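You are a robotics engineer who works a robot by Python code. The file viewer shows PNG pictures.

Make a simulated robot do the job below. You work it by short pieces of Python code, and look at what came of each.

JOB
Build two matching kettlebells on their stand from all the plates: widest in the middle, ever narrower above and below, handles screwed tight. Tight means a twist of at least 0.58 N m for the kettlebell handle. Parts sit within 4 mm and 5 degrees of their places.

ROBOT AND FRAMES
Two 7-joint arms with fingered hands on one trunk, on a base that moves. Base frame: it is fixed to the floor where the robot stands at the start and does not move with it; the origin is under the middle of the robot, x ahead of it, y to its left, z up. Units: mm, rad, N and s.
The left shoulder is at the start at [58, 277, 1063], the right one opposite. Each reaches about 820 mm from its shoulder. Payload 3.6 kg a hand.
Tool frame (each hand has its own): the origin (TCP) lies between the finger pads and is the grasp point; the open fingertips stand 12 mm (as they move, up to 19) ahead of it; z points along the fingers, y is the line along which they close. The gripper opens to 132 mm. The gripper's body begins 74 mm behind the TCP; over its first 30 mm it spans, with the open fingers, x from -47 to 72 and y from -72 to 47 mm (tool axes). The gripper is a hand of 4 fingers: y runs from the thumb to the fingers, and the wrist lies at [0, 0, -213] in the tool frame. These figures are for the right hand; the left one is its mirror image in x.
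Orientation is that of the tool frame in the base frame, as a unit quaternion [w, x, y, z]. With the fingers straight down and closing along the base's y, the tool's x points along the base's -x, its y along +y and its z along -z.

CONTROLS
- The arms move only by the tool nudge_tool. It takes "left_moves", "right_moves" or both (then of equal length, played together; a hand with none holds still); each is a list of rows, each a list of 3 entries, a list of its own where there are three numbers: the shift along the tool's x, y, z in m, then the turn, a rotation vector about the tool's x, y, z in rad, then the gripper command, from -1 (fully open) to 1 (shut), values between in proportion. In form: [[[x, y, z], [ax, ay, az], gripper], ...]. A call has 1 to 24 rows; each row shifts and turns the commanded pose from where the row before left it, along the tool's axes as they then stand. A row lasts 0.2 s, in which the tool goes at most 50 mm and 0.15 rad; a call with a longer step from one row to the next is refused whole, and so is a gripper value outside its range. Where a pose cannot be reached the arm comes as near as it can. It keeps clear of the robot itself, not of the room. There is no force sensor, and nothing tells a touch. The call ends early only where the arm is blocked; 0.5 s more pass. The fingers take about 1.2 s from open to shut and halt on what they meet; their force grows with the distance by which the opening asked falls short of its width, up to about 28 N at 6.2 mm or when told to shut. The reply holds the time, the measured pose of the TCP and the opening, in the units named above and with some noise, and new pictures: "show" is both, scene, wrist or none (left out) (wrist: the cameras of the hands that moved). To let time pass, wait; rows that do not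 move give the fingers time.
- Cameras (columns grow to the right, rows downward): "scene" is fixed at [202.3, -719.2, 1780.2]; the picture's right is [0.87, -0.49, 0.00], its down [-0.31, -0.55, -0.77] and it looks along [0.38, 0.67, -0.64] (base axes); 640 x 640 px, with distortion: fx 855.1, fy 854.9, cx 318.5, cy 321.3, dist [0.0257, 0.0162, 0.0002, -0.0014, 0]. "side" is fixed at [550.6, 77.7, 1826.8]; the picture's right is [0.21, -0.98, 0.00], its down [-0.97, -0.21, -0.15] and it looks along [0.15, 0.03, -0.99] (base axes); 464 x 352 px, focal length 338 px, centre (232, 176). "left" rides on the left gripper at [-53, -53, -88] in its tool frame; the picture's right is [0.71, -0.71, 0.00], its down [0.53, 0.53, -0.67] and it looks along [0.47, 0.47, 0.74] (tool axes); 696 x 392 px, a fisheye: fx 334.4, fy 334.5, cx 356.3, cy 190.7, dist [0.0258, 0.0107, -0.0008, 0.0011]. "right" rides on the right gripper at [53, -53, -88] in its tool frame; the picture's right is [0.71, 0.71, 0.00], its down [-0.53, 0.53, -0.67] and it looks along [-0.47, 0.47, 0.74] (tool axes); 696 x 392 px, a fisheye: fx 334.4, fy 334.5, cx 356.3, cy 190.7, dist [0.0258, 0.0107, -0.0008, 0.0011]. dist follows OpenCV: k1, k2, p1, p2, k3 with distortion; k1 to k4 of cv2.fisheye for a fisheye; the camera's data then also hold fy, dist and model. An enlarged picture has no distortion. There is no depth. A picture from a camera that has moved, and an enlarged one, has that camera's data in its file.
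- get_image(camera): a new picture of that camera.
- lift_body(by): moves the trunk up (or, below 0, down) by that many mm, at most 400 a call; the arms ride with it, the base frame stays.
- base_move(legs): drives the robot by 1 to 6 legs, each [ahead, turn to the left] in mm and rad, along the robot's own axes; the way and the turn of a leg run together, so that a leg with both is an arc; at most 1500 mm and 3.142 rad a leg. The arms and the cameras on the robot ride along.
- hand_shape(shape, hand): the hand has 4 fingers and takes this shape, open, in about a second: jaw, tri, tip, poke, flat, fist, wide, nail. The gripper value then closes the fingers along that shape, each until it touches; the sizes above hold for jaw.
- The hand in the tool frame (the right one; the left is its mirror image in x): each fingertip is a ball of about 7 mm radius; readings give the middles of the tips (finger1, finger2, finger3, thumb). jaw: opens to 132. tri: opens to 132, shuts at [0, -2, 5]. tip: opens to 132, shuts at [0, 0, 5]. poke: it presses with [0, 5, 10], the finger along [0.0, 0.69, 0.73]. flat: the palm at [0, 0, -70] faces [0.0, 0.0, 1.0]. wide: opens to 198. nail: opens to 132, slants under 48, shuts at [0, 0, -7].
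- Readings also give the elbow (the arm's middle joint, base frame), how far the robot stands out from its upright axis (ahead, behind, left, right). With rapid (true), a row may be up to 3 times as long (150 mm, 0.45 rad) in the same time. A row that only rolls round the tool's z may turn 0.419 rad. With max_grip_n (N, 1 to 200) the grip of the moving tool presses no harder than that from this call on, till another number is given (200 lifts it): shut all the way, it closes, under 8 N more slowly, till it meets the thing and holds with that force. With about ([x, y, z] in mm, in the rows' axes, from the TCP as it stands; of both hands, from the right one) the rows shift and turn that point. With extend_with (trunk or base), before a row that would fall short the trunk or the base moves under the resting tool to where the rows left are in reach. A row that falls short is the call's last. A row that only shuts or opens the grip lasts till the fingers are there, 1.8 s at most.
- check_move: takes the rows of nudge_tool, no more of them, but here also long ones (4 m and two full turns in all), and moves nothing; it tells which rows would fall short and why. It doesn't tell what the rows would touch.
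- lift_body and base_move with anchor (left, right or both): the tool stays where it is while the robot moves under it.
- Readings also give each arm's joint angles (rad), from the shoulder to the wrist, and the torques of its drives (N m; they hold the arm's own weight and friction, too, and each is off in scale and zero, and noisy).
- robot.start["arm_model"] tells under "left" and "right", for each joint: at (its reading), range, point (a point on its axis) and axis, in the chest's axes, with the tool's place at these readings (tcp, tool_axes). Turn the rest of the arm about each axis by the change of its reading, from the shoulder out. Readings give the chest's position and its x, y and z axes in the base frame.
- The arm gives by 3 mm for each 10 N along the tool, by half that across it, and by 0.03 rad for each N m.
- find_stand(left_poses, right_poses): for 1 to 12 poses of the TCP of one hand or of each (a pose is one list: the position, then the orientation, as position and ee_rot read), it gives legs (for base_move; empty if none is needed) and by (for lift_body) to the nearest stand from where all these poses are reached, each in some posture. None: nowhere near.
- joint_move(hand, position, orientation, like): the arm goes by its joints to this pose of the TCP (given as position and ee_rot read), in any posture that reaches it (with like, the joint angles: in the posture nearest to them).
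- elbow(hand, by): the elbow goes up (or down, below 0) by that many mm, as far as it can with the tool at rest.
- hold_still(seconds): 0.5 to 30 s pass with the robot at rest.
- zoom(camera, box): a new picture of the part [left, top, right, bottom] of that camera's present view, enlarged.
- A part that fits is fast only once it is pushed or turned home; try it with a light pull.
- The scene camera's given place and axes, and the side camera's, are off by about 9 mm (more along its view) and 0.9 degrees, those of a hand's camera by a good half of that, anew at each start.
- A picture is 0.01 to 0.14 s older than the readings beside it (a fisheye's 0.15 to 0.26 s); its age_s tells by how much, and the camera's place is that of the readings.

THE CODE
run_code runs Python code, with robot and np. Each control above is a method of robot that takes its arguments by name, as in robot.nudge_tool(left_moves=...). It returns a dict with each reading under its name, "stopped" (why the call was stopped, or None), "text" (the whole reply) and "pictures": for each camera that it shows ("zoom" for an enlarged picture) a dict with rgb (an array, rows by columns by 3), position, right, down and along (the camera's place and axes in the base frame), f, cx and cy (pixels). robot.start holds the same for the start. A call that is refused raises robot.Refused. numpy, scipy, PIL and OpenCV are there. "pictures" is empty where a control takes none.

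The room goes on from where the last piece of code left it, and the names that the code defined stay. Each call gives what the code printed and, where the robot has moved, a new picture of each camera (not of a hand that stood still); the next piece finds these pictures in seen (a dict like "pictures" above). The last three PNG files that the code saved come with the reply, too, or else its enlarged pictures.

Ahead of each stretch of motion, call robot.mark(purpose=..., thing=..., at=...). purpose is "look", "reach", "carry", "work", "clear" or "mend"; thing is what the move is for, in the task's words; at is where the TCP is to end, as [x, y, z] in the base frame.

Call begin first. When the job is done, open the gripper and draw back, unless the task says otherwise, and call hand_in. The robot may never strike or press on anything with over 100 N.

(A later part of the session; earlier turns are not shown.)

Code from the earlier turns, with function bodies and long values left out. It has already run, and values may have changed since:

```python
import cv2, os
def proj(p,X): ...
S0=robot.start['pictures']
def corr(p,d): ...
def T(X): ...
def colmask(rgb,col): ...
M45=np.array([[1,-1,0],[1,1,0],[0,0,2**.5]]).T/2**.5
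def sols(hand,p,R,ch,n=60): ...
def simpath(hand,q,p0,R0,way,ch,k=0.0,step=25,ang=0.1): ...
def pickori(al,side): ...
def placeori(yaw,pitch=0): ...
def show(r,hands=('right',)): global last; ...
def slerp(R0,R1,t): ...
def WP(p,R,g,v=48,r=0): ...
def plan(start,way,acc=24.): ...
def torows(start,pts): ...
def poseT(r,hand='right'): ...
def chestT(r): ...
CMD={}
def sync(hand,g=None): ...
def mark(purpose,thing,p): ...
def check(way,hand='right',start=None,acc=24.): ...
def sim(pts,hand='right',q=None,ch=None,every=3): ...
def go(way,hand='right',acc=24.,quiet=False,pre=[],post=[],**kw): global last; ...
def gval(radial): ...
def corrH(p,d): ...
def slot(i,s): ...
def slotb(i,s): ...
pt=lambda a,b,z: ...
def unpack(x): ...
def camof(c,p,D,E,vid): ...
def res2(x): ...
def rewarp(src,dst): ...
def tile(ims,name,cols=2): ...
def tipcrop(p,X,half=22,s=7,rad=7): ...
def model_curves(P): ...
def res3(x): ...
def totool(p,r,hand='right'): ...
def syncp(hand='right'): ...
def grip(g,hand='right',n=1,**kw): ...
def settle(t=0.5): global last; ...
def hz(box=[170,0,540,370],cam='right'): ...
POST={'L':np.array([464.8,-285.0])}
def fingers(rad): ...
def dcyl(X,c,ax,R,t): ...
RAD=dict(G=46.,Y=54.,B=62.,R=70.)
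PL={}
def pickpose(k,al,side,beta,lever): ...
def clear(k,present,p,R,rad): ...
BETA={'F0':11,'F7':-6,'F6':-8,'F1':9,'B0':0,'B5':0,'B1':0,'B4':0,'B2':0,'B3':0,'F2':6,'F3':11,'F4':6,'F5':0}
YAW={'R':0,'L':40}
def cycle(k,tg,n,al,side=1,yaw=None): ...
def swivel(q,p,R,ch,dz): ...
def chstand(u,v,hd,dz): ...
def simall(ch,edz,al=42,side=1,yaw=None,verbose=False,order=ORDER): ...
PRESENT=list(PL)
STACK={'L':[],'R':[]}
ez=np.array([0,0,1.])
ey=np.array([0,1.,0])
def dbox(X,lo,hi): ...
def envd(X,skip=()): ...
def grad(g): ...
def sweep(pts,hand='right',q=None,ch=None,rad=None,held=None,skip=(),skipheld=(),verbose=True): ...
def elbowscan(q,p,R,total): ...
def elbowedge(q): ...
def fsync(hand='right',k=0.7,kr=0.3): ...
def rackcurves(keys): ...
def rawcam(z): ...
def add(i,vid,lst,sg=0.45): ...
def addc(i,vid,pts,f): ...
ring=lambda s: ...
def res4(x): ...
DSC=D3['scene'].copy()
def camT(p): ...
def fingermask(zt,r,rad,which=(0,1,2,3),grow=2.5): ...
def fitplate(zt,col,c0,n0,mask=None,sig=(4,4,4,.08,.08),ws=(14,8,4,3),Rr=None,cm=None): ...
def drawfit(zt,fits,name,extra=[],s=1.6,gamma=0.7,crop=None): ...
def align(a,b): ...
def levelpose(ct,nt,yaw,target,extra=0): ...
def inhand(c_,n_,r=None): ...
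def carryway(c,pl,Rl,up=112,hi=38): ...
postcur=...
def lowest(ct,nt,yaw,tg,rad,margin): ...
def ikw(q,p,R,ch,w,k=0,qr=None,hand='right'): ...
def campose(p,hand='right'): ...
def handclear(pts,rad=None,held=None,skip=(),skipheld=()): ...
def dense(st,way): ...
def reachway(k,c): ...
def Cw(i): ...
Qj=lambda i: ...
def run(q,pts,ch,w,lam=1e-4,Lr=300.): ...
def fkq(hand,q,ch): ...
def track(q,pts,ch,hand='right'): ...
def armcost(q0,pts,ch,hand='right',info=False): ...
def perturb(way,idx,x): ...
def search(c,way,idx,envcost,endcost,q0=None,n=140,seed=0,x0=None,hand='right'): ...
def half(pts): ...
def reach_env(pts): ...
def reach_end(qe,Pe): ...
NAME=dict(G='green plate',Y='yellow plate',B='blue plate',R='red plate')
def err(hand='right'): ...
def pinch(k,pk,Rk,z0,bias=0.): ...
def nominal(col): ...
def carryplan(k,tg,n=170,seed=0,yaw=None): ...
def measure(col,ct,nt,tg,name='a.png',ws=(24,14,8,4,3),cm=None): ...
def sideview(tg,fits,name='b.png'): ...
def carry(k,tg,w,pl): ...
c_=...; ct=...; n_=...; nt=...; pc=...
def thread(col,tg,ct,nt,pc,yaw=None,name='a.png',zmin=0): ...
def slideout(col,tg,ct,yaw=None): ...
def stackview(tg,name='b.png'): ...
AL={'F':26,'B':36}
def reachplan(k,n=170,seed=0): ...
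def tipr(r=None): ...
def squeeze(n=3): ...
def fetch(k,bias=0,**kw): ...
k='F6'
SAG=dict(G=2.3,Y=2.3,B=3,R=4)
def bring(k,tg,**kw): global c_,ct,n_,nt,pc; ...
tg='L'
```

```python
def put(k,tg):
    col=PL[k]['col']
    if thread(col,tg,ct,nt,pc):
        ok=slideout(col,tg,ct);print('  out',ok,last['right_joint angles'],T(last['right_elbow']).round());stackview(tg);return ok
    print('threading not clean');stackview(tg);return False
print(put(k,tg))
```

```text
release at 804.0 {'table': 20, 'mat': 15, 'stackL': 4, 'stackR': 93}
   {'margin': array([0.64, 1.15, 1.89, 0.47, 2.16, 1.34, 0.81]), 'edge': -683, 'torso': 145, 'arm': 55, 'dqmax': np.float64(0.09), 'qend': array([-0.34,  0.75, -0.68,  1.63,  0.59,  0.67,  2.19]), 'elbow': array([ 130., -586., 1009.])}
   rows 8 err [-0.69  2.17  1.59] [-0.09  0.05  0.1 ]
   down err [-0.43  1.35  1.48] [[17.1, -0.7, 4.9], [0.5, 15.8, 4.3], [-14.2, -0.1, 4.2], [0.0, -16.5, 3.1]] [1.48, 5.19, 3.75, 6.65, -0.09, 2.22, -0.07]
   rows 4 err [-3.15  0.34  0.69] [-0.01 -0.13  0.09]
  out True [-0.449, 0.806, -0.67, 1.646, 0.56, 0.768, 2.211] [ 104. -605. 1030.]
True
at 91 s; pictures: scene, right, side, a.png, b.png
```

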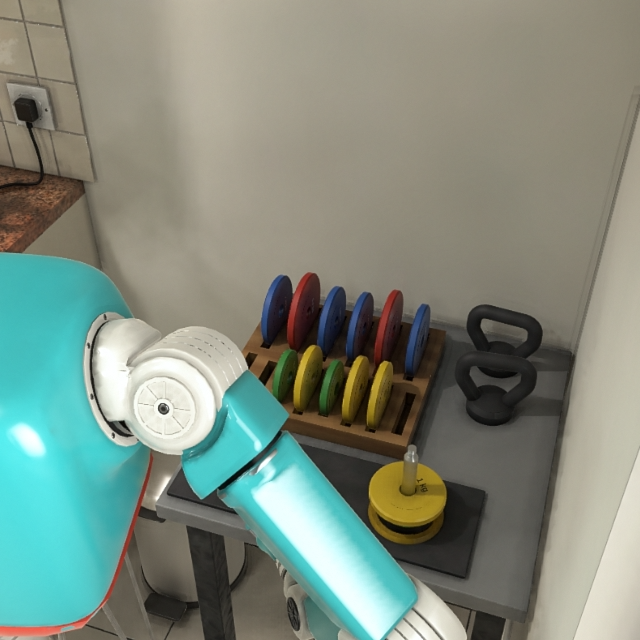

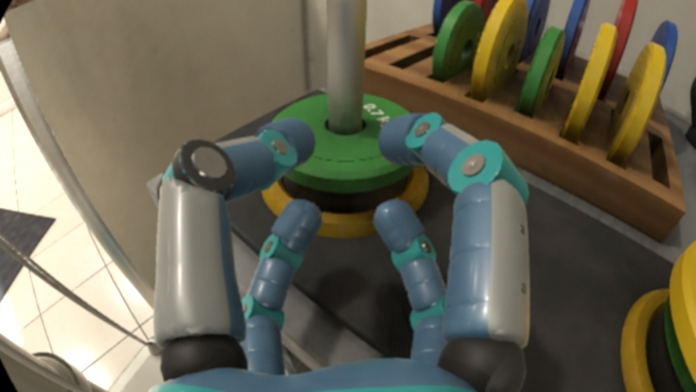

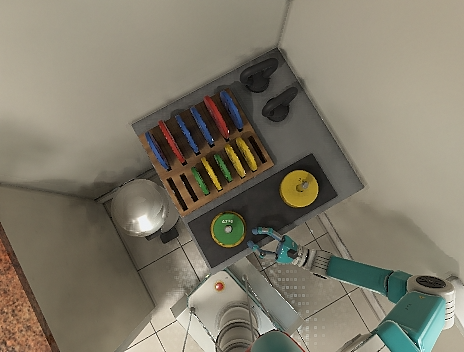

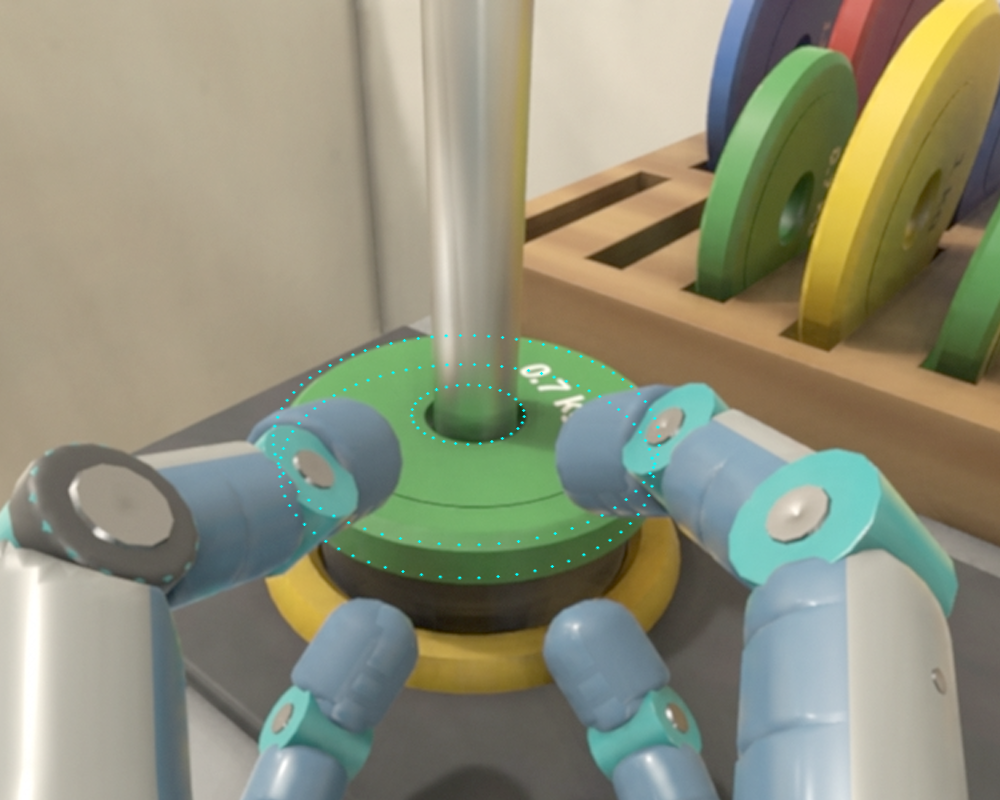

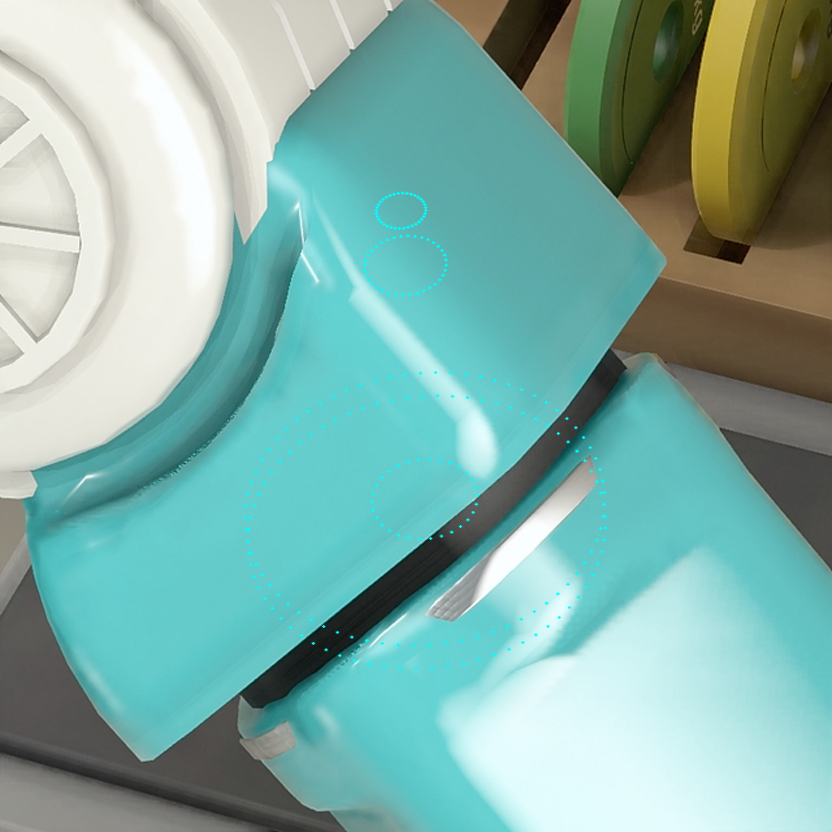

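```python
POST['L']=np.array([464.3,-285.3])
def squeeze(n=1):
    for _ in range(n): settle(0.6);print('   t',last['clock'],tipr(),last['right_grip_width'],[t[2] for t in last['right_fingertips']])
k='F1';tg='L'
if fetch(k,-0.7):
    os.replace('a.png','c.png');print(bring(k,tg))
```

```text
14 rows: every row is in reach
  cost 10.7 [ 0.54  0.23  0.81 -0.82  0.6  -0.9  -0.69  0.79 -0.39 -1.38 -0.09 -1.21 -0.89  0.76 -0.46 -0.92 -0.44 -0.29] 
   {'margin': array([0.42, 1.05, 1.94, 0.2 , 1.97, 0.9 , 0.84]), 'edge': -703, 'torso': 131, 'arm': 96, 'dqmax': np.float64(0.28), 'qend': array([ 0.01,  1.1 , -0.21,  1.93,  0.9 , -1.1 ,  1.45]), 'elbow': array([ 259., -635., 1092.])}
  sweep bad 0 elbow edge v -700 end elbow [ 257. -632. 1085.] jmargin 0.2 4 hand-stackL:23@0 hand-F1:26@13 hand-mat:28@0 hand-F2:33@13 hand-table:33@0 hand-postL:38@5
   rows 14 err [-1.9   0.74  2.32] [-0.22 -0.16 -0.14]
   pre err [-1.67  0.64  2.17] [0.003, 1.094, -0.204, 1.948, 0.883, -1.117, 1.461]
   rows 4 err [-0.02 -0.19  0.19] [-0.19 -0.15 -0.3 ]
   at plate err [ 0.09 -0.47  0.42]
t=96.8 stopped=None base=[126.2, -28.4, 0.966]
 right T=[ 622.81 -447.79  828.1 ] z=[ 0.43  0.14 -0.89] grip=24.6 q=[0.091, 0.977, -0.302, 1.716, 0.826, -1.018, 1.354] elbow=[ 274. -610. 1061.]
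   tips=[[14.7, -0.3, 4.3], [-0.3, 17.3, 3.8], [-16.8, 0.5, 4.6], [-0.2, -15.0, 2.6]] tau=[7.65, 7.69, 4.63, 3.82, 0.64, 0.78, 0.11]
 extra: {"right joints allow a turn about the tool's z of": [2.967, -6.283]}
   rows 1 err [ 1.06 -2.6   0.29] [-0.53 -0.05 -0.37]
   t 97.4 [14.7 17.3 16.8 15. ] 24.3 [4.3, 3.8, 4.6, 2.6]
16 rows: every row is in reach
  cost 12.6 [ 1.66  0.    1.18 -0.08  0.23  0.07  0.61  0.1  -0.3   0.38 -0.43 -0.04 -0.1  -0.13 -0.12  0.09  0.   -0.  ]
   {'margin': array([0.5 , 0.51, 2.28, 0.31, 0.84, 0.8 , 1.56]), 'edge': -702, 'torso': 49, 'arm': 103, 'dqmax': np.float64(0.18), 'qend': array([-0.65,  0.1 ,  0.09,  2.03,  2.03, -0.71,  0.49]), 'elbow': array([  -2., -439.,  978.])}
  sweep bad 0 elbow edge v -702 end elbow [  -2. -441.  978.] jmargin 0.31 4 hand-postL:17@12 plate-F2:19@0 plate-B1:28@0 plate-postL:37@8 plate-F4:48@4 plate-B0:49@0
   rows 16 err [-0.78  2.97 -1.4 ] [-0.17  0.12  0.23]
  tips [14.2 15.2 15.7 13.3] 23.2 [-0.651, 0.103, 0.093, 2.039, 2.009, -0.705, 0.506]
  plate [ 464.8  -281.42  911.84] normal [-0.21 -1.74] in hand [-2.08 -1.21 30.57] [1.15 0.87] (222, 0.04, array([0.2, 0.1, 0.1]), array([0.1, 0.1])) cam err [ 0.82  2.52 -0.72]
True
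at 102 s; pictures: scene, right, side, c.png, a.png, b.png
```

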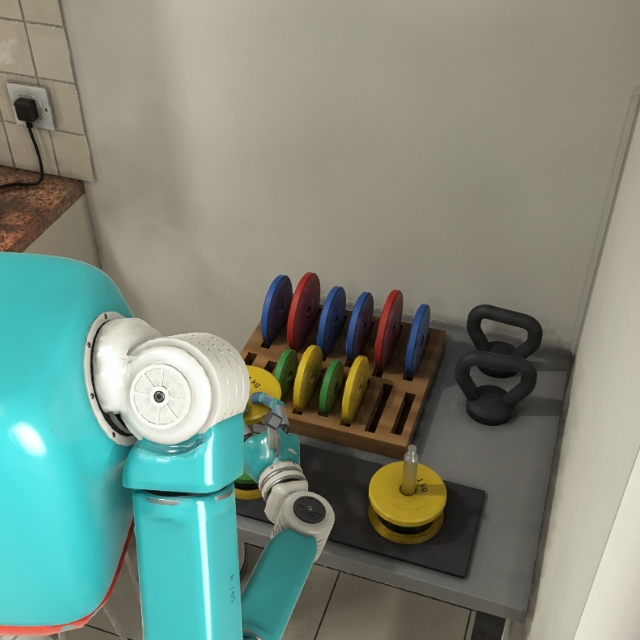

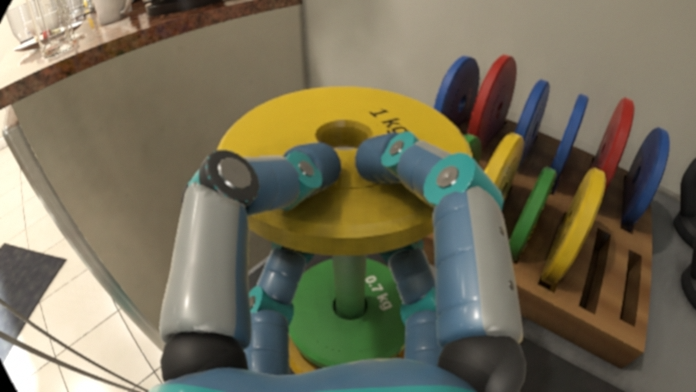

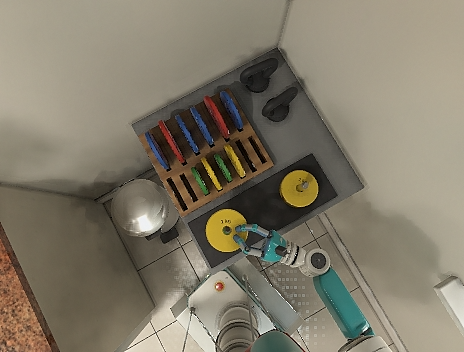

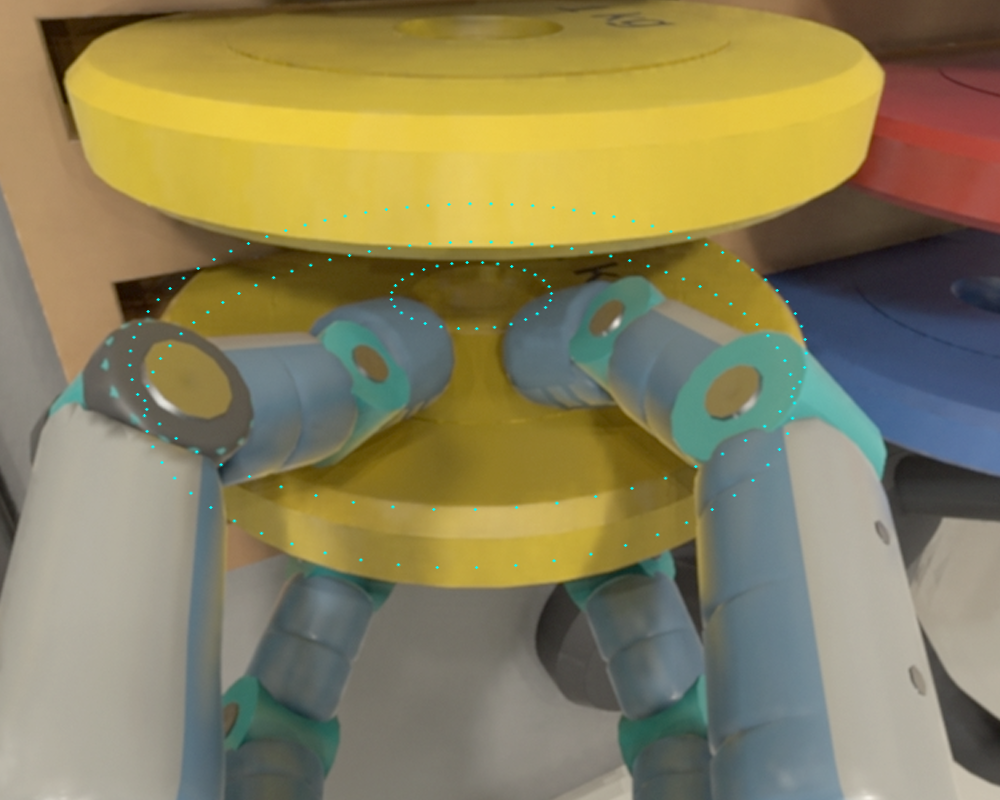

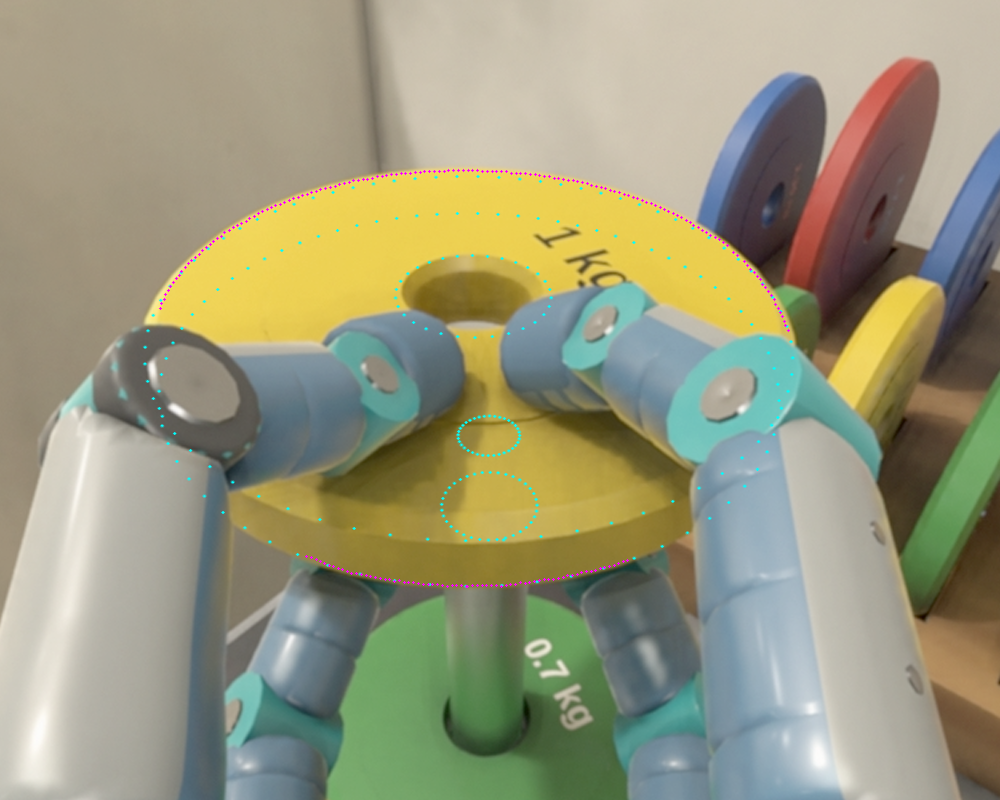

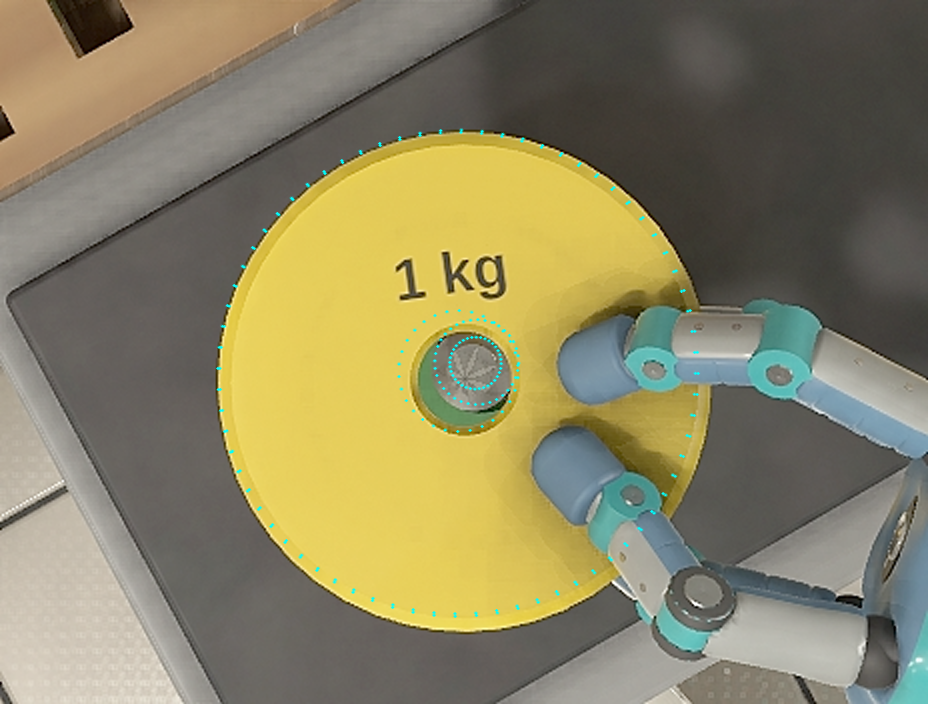

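```python
RAD['Y']=54.;ct=ct-np.array([0,0,1.5])
if put(k,tg):
    os.replace('a.png','c.png')
    AL['B']=30;k='B0';tg='R';BETA['B0']=2
    print(fetch(k,-0.5))
```

```text
release at 818.0 {'table': 33, 'mat': 29, 'stackL': 4, 'stackR': 96}
   {'margin': array([0.51, 0.42, 2.4 , 0.5 , 0.76, 1.12, 2.51]), 'edge': -495, 'torso': 38, 'arm': 61, 'dqmax': np.float64(0.08), 'qend': array([-0.53,  0.02,  0.16,  1.66,  2.11, -0.88,  0.21]), 'elbow': array([  28., -412.,  957.])}
   rows 7 err [ 0.49 -0.3   0.64] [ 0.22 -0.07  0.13]
   down err [ 0.52 -1.23  1.21] [[14.2, 0.1, 3.9], [0.4, 15.2, 4.1], [-15.7, 0.3, 3.8], [0.0, -13.3, 1.8]] [2.11, 0.71, 1.9, 8.93, 2.34, -0.93, 0.02]
   rows 5 err [ 1.49 -1.63  2.04] [ 0.08 -0.19 -0.05]
  out True [-0.635, 0.04, 0.229, 1.676, 2.169, -1.002, 0.187] [   0. -420.  971.]
13 rows: every row is in reach
  cost 7.5 [ 0.19  0.    0.1   0.    0.02 -0.3  -0.01 -0.04 -0.2   0.2  -0.27 -0.3  -0.04  0.   -0.34  0.    0.   -0.13] 
   {'margin': array([0.43, 0.46, 2.27, 0.4 , 0.74, 0.87, 1.72]), 'edge': -683, 'torso': 42, 'arm': 80, 'dqmax': np.float64(0.22), 'qend': array([ 0.39,  0.95, -0.3 ,  1.45,  0.81, -1.14,  1.25]), 'elbow': array([ 346., -578., 1081.])}
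  sweep bad 0 elbow edge v -686 end elbow [ 347. -580. 1084.] jmargin 0.41 4 hand-B1:25@12 hand-stackL:27@0 hand-B0:28@12 hand-F2:38@7 hand-mat:46@0 hand-H1:48@12
   rows 13 err [ 0.21 -1.74  1.57] [ 0.01 -0.21  0.2 ]
   pre err [ 0.68 -2.46  1.38] [0.387, 0.963, -0.293, 1.463, 0.817, -1.136, 1.244]
   rows 5 err [ 0.11 -3.08  1.75] [-0.07 -0.1   0.01]
   at plate err [ 0.06 -3.3   0.97]
False
at 112 s; pictures: scene, right, side, c.png, b.png, a.png
```

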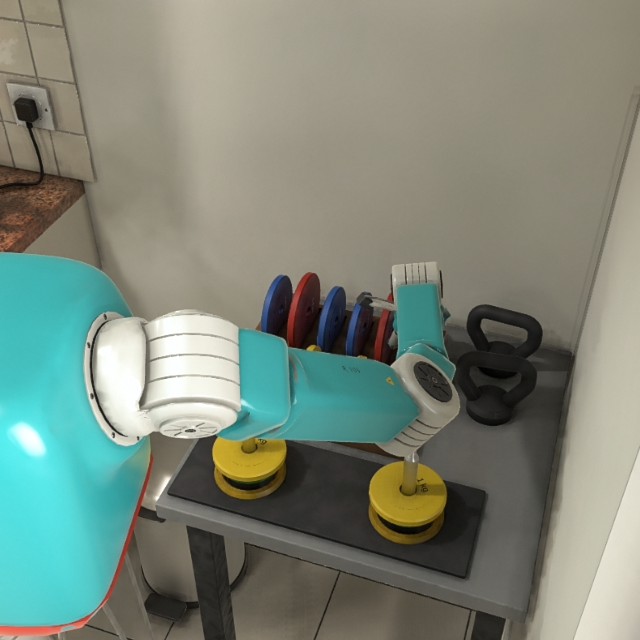

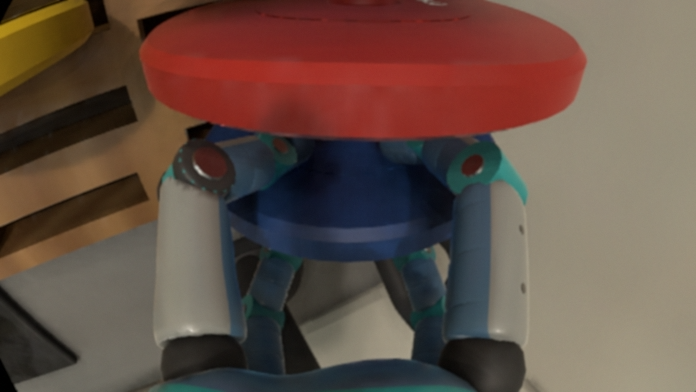

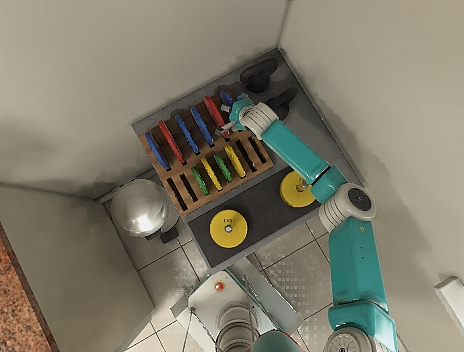

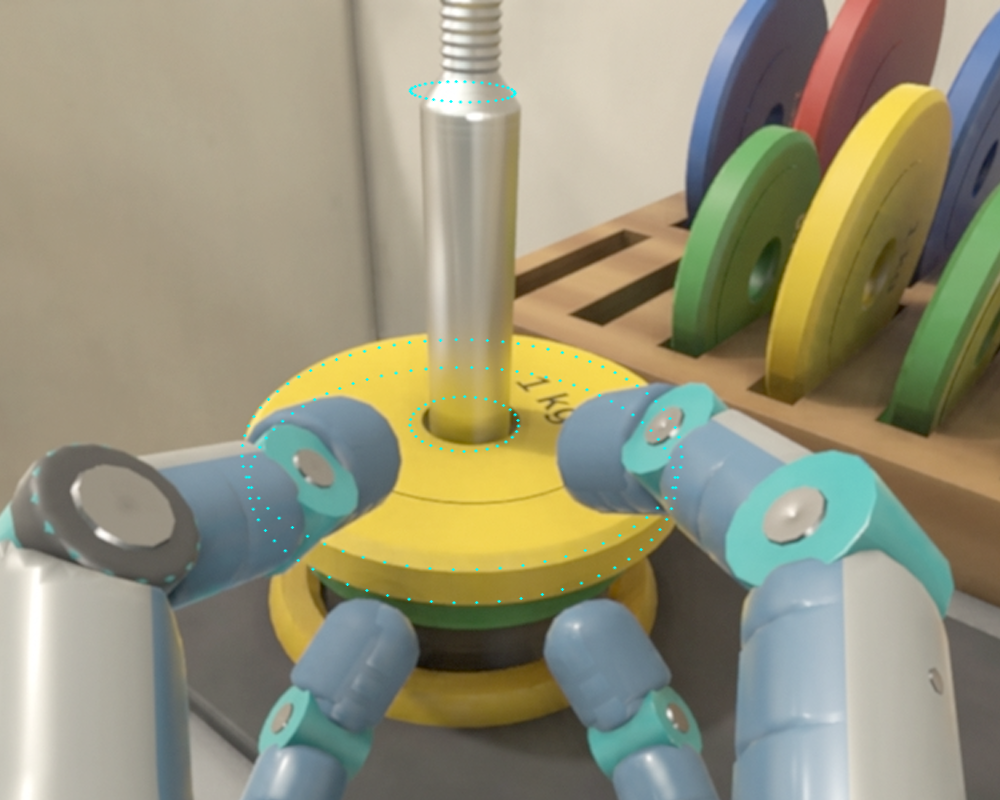

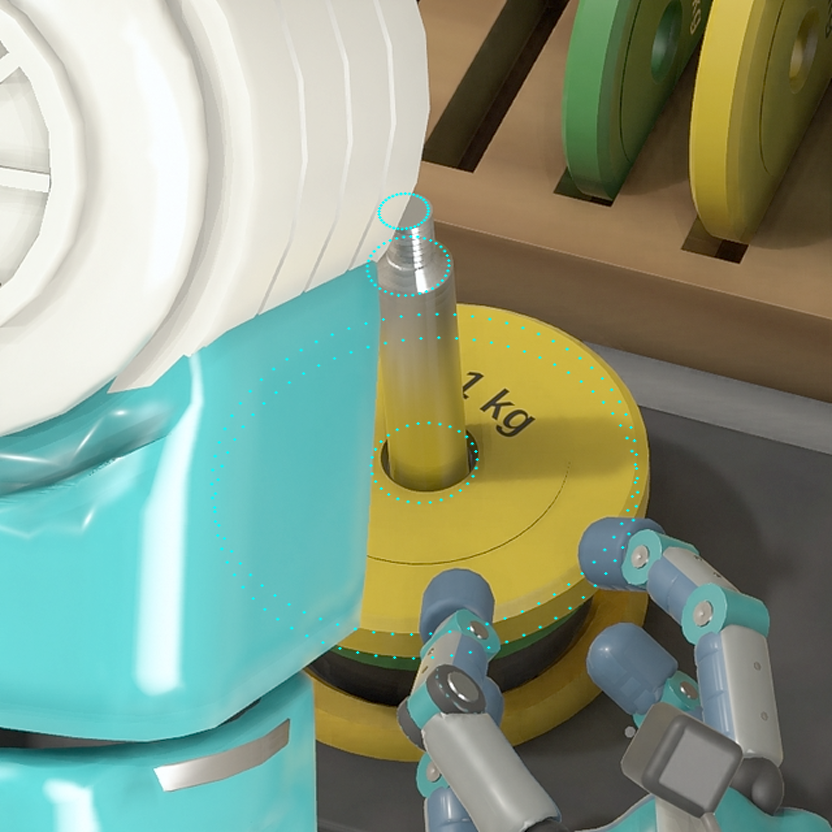

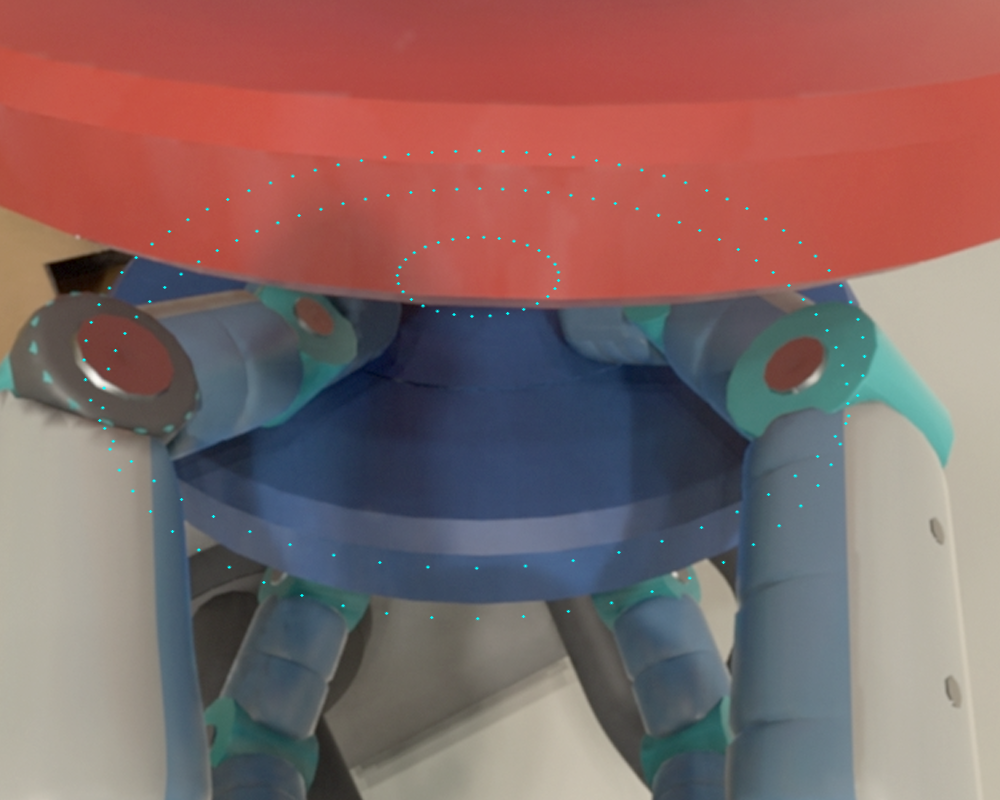

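```python
POST['L']=np.array([464.5,-285.9])
c=CMD['right'];e=err();c['p']=c['p']+e*[.5,.9,.5];pk,Rk,z0=pickpose(k,AL['B'],1,BETA[k],23)
r=go([],pre=[(pk,Rk,gval(25)),(pk,Rk,1.0)]);squeeze();z1=hz()
mark('carry','blue plate',[434,-534,833]);c=CMD['right']
r=go([WP(c['p']+[0,0,18],c['R'],1,v=12)]);settle();show(last);z2=hz()
ga=cv2.cvtColor(z1['rgb'],cv2.COLOR_RGB2GRAY);gb=cv2.cvtColor(z2['rgb'],cv2.COLOR_RGB2GRAY)
tile([(255*(z['rgb'][100:600]/255.)**.6).astype(np.uint8) for z in(z1,z2)],'a.png')
```

```text
t=113.6 stopped=None base=[126.1, -28.4, 0.966]
 right T=[ 760.14 -472.27  835.2 ] z=[ 0.5   0.03 -0.86] grip=32.9 q=[0.499, 0.819, -0.36, 1.126, 0.782, -0.97, 1.103] elbow=[ 374. -537. 1063.]
   tips=[[17.3, 0.3, 1.8], [-0.1, 16.4, 1.9], [-15.6, -0.2, 2.3], [0.8, -17.1, 2.1]] tau=[11.12, 9.07, 4.43, 3.16, 0.15, 0.25, 0.1]
 extra: {"right joints allow a turn about the tool's z of": [3.491, -4.538]}
   rows 2 err [-0.56  0.2   0.25] [-0.17 -0.21 -0.02]
   t 114.2 [17.3 16.4 15.6 15.7] 32.9 [1.8, 1.9, 2.3, 2.1]
t=115.1 stopped=None base=[126.1, -28.4, 0.966]
 right T=[ 759.81 -472.65  853.3 ] z=[ 0.49  0.03 -0.87] grip=32.4 q=[0.497, 0.846, -0.346, 1.183, 0.794, -1.026, 1.122] elbow=[ 374. -544. 1073.]
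   tips=[[17.6, -0.3, 3.7], [-0.1, 16.4, 1.9], [-15.6, -0.2, 2.3], [0.0, -15.7, 2.1]] tau=[17.2, 12.36, 8.61, 5.89, -0.26, 1.67, 0.03]
 extra: {"right joints allow a turn about the tool's z of": [3.491, -4.538]}
   rows 2 err [-0.89 -0.17  0.35] [-0.2   0.38 -0.01]
t=115.6 stopped=None base=[126.1, -28.4, 0.966]
 right T=[ 759.81 -472.65  853.5 ] z=[ 0.49  0.03 -0.87] grip=32.1 q=[0.499, 0.846, -0.346, 1.182, 0.794, -1.026, 1.122] elbow=[ 375. -541. 1068.]
   tips=[[17.6, -0.3, 3.7], [-0.1, 16.4, 1.9], [-15.6, -0.2, 2.3], [0.0, -15.7, 2.1]] tau=[18.52, 11.85, 8.83, 6.02, -0.23, 1.87, 0.02]
at 116 s; pictures: scene, right, side, a.png
```

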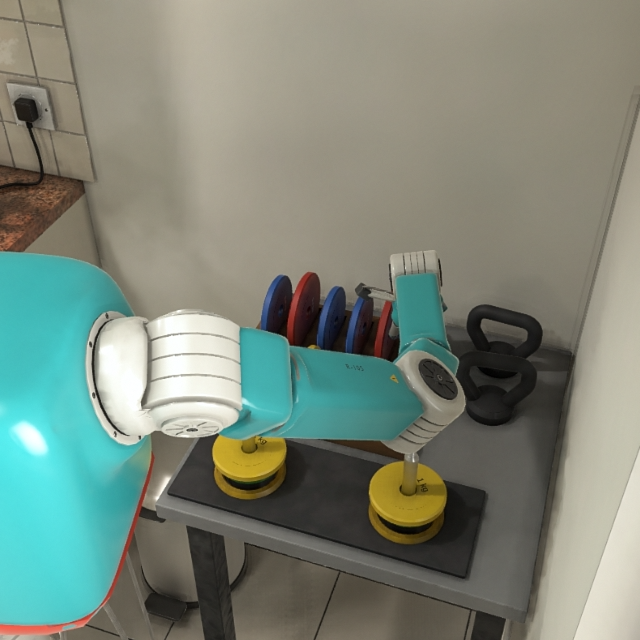

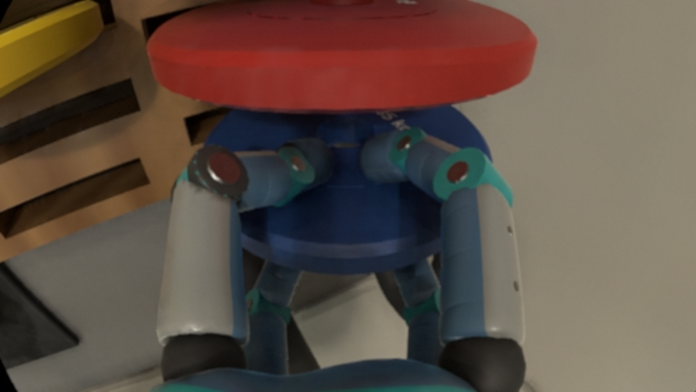

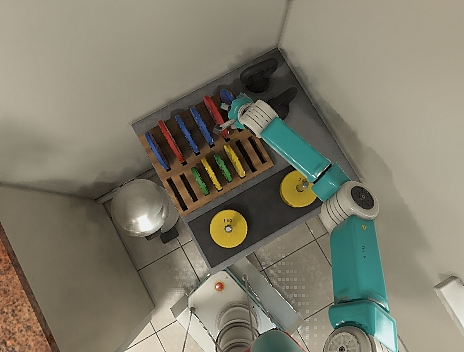

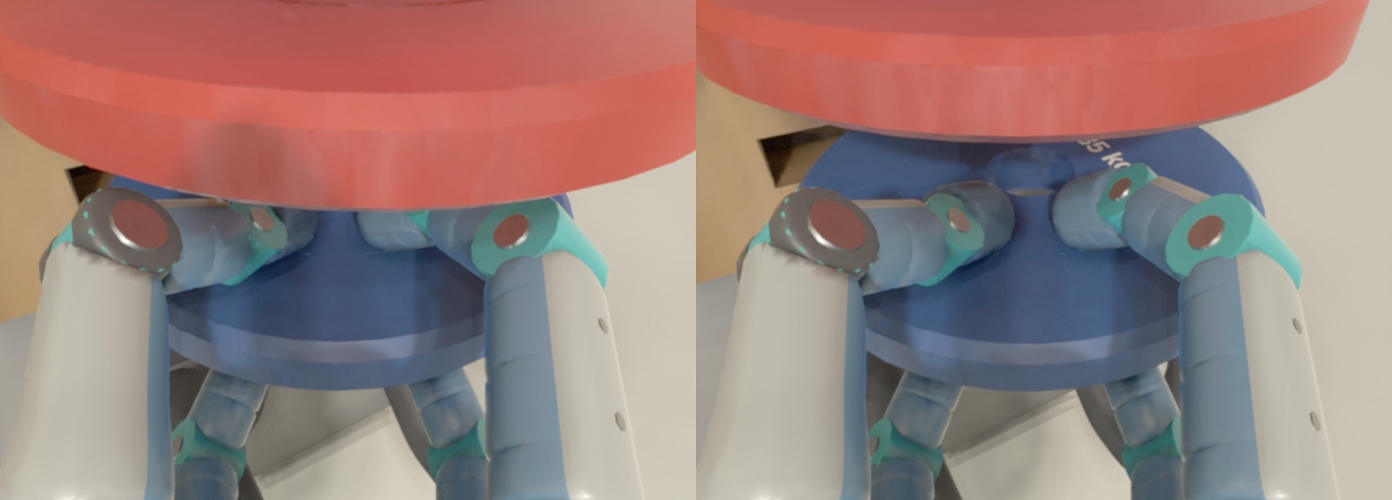

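```python
_cm=colmask
def colmask(rgb,col):
    if col=='B':
        r,g_,b=[rgb[...,i].astype(float) for i in range(3)];return np.clip((0.58-(r+2)/(b+2))/0.16,0,1)*np.clip((b-g_*1.15)/8,0,1)
    return _cm(rgb,col)
print(z2['rgb'][400,350],z2['rgb'][330,230],z2['rgb'][480,340])
PL[k]['c'][2]+=18;print(bring(k,tg))
```

```text
[31 42 70] [57 66 76] [37 48 68]
18 rows: every row is in reach
  cost 9.7 [ 0.12 -0.2  -0.28 -0.11 -0.15  0.63  1.07 -0.13 -0.29 -0.29 -0.45 -0.14  0.13  0.32 -0.17 -0.17  0.04 -0.03]
   {'margin': array([0.27, 0.89, 2.22, 0.37, 1.84, 0.83, 1.  ]), 'edge': -683, 'torso': 110, 'arm': 110, 'dqmax': np.float64(0.23), 'qend': array([-0.85,  0.6 , -0.02,  1.96,  0.95,  0.61,  2.  ]), 'elbow': array([ -15., -575., 1065.])}
  sweep bad 0 elbow edge v -683 end elbow [ -13. -576. 1066.] jmargin 0.27 1 hand-postR:17@14 plate-B1:31@0 plate-postR:59@14 plate-H2:66@0 hand-B1:66@0 plate-F2:77@6
   rows 18 err [-3.06  2.37  0.26] [0.16 0.77 0.04]
  tips [15.4 16.4 15.6 15.7] 32.3 [-0.866, 0.588, -0.012, 1.979, 0.949, 0.581, 1.993]
  plate [ 464.02 -532.61  913.12] normal [ 3.25 -0.43] in hand [-3.15 -2.05 31.82] [0.39 5.68] (212, 0.42, array([0.2, 0.2, 0.1]), array([0.1, 0.2])) cam err [-2.19 -0.38  1.56]
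True
at 120 s; pictures: scene, right, side, a.png, b.png
```

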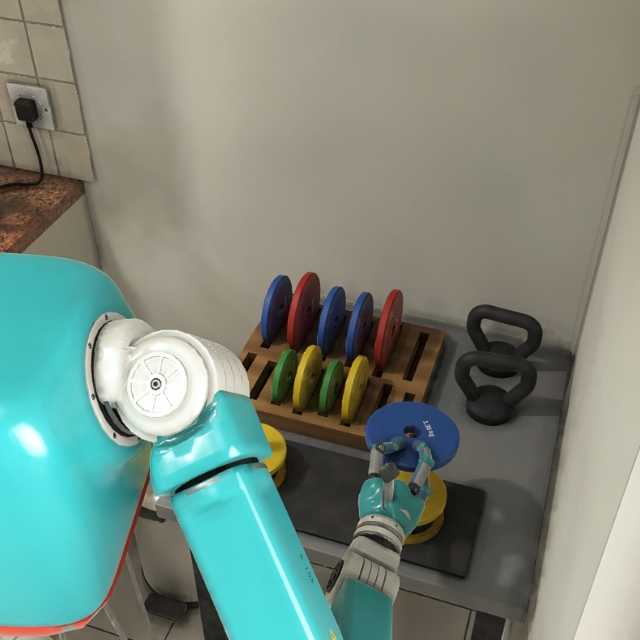

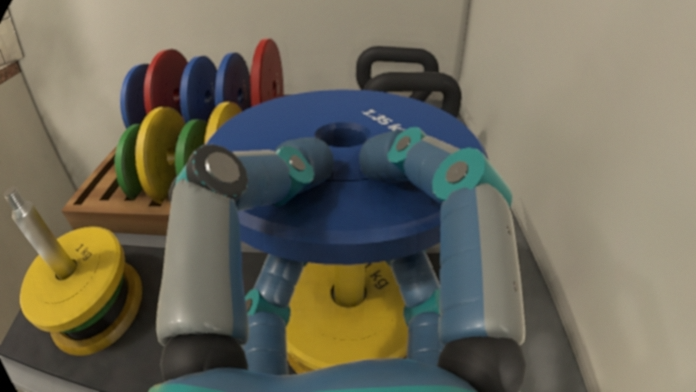

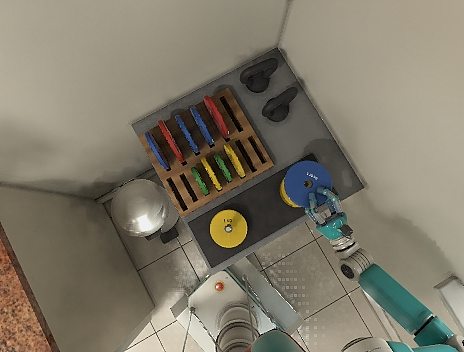

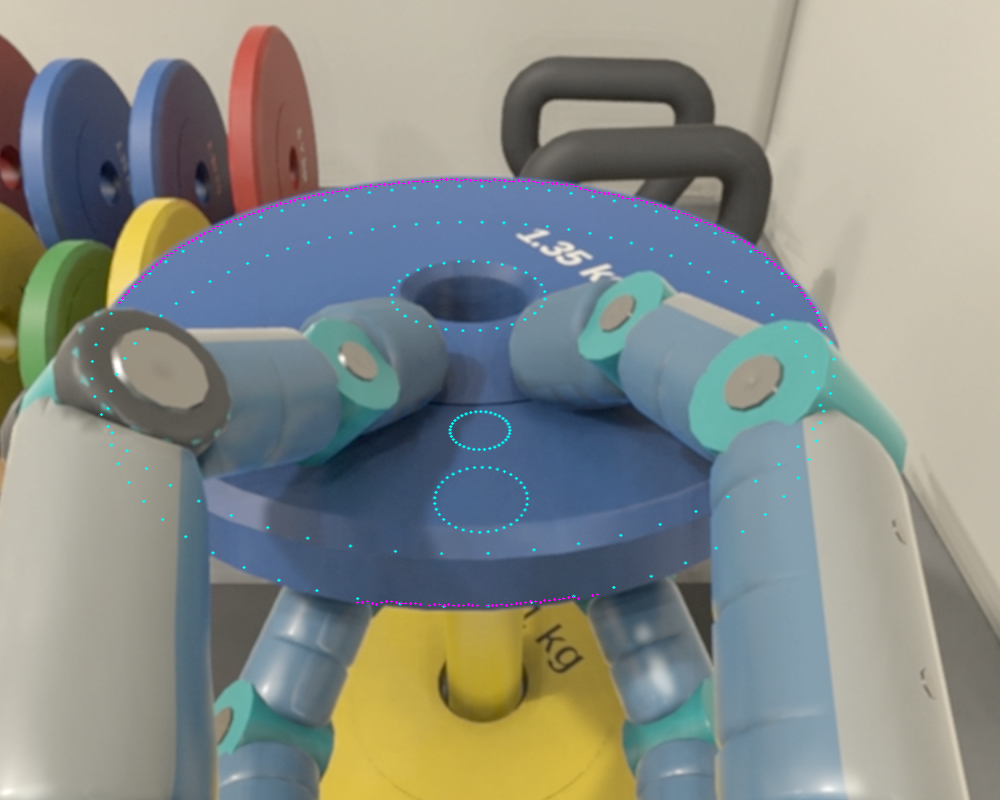

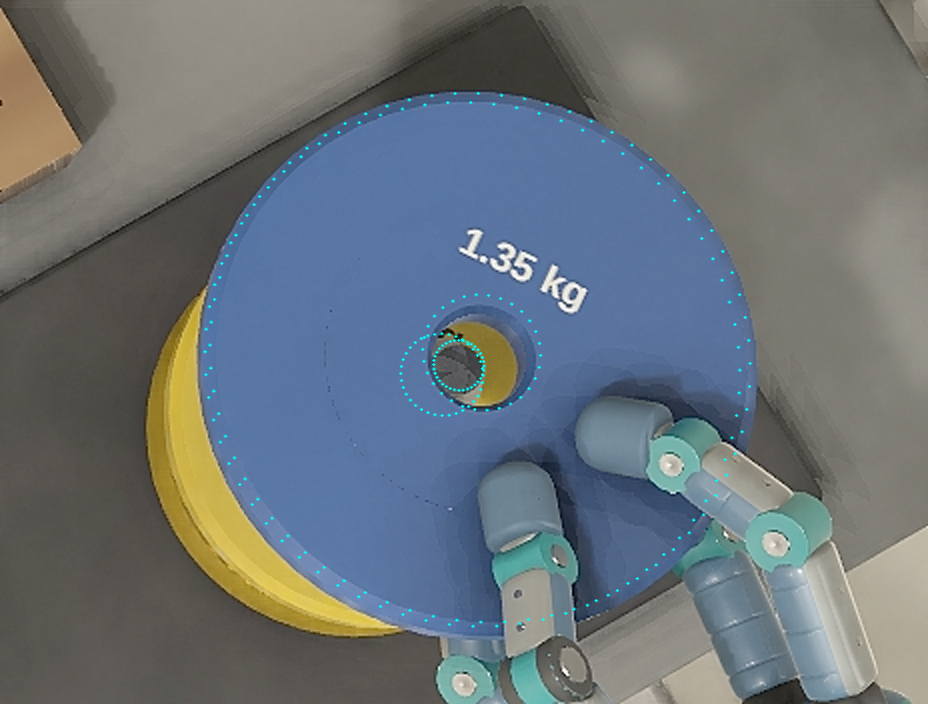

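```python
SAG.update(B=5.5,R=8)
def pinch(k,pk,Rk,z0,bias=0.):
    e=err();CMD['right']['p']=CMD['right']['p']+e*[.6,.8,.4];tgt=pk+[0,bias,0]
    r=go([WP(tgt,Rk,gval(26),v=19)],quiet=True);e=err();print('   at plate err',e)
    if r['stopped'] is None and abs(e[1])<4 and np.linalg.norm(e)<5:
        if abs(e[1])>1.5: CMD['right']['p']=CMD['right']['p']+e*[0,.8,0];r=go([],pre=[(tgt,Rk,gval(24)),(tgt,Rk,1.0)],quiet=True)
        else: r=grip(1.0,quiet=True)
        return r['stopped'] is None and 12<tipr().mean()<21
    return False
if put(k,tg):
    os.replace('b.png','c.png');k='B5';tg='L';BETA['B5']=-2
    if fetch(k,0.5): print(bring(k,tg))
```

```text
release at 838.0 {'table': 50, 'mat': 46, 'stackL': 169, 'stackR': 3}
   {'margin': array([0.32, 0.98, 2.39, 0.6 , 1.95, 1.16, 0.87]), 'edge': -642, 'torso': 120, 'arm': 111, 'dqmax': np.float64(0.08), 'qend': array([-0.68,  0.58, -0.17,  1.61,  0.81,  0.85,  2.13]), 'elbow': array([  23., -565., 1027.])}
   rows 6 err [ 0.41  3.08 -2.39] [-0.05  0.27  0.15]
   down err [ 0.12  2.   -2.78] [[15.4, 0.0, 2.2], [-0.1, 16.4, 1.9], [-15.6, -0.2, 2.3], [0.0, -15.7, 2.1]] [0.04, 6.79, 6.42, 8.28, -0.67, 3.64, 0.02]
threading not clean
at 122 s; pictures: scene, right, side, a.png, b.png
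```

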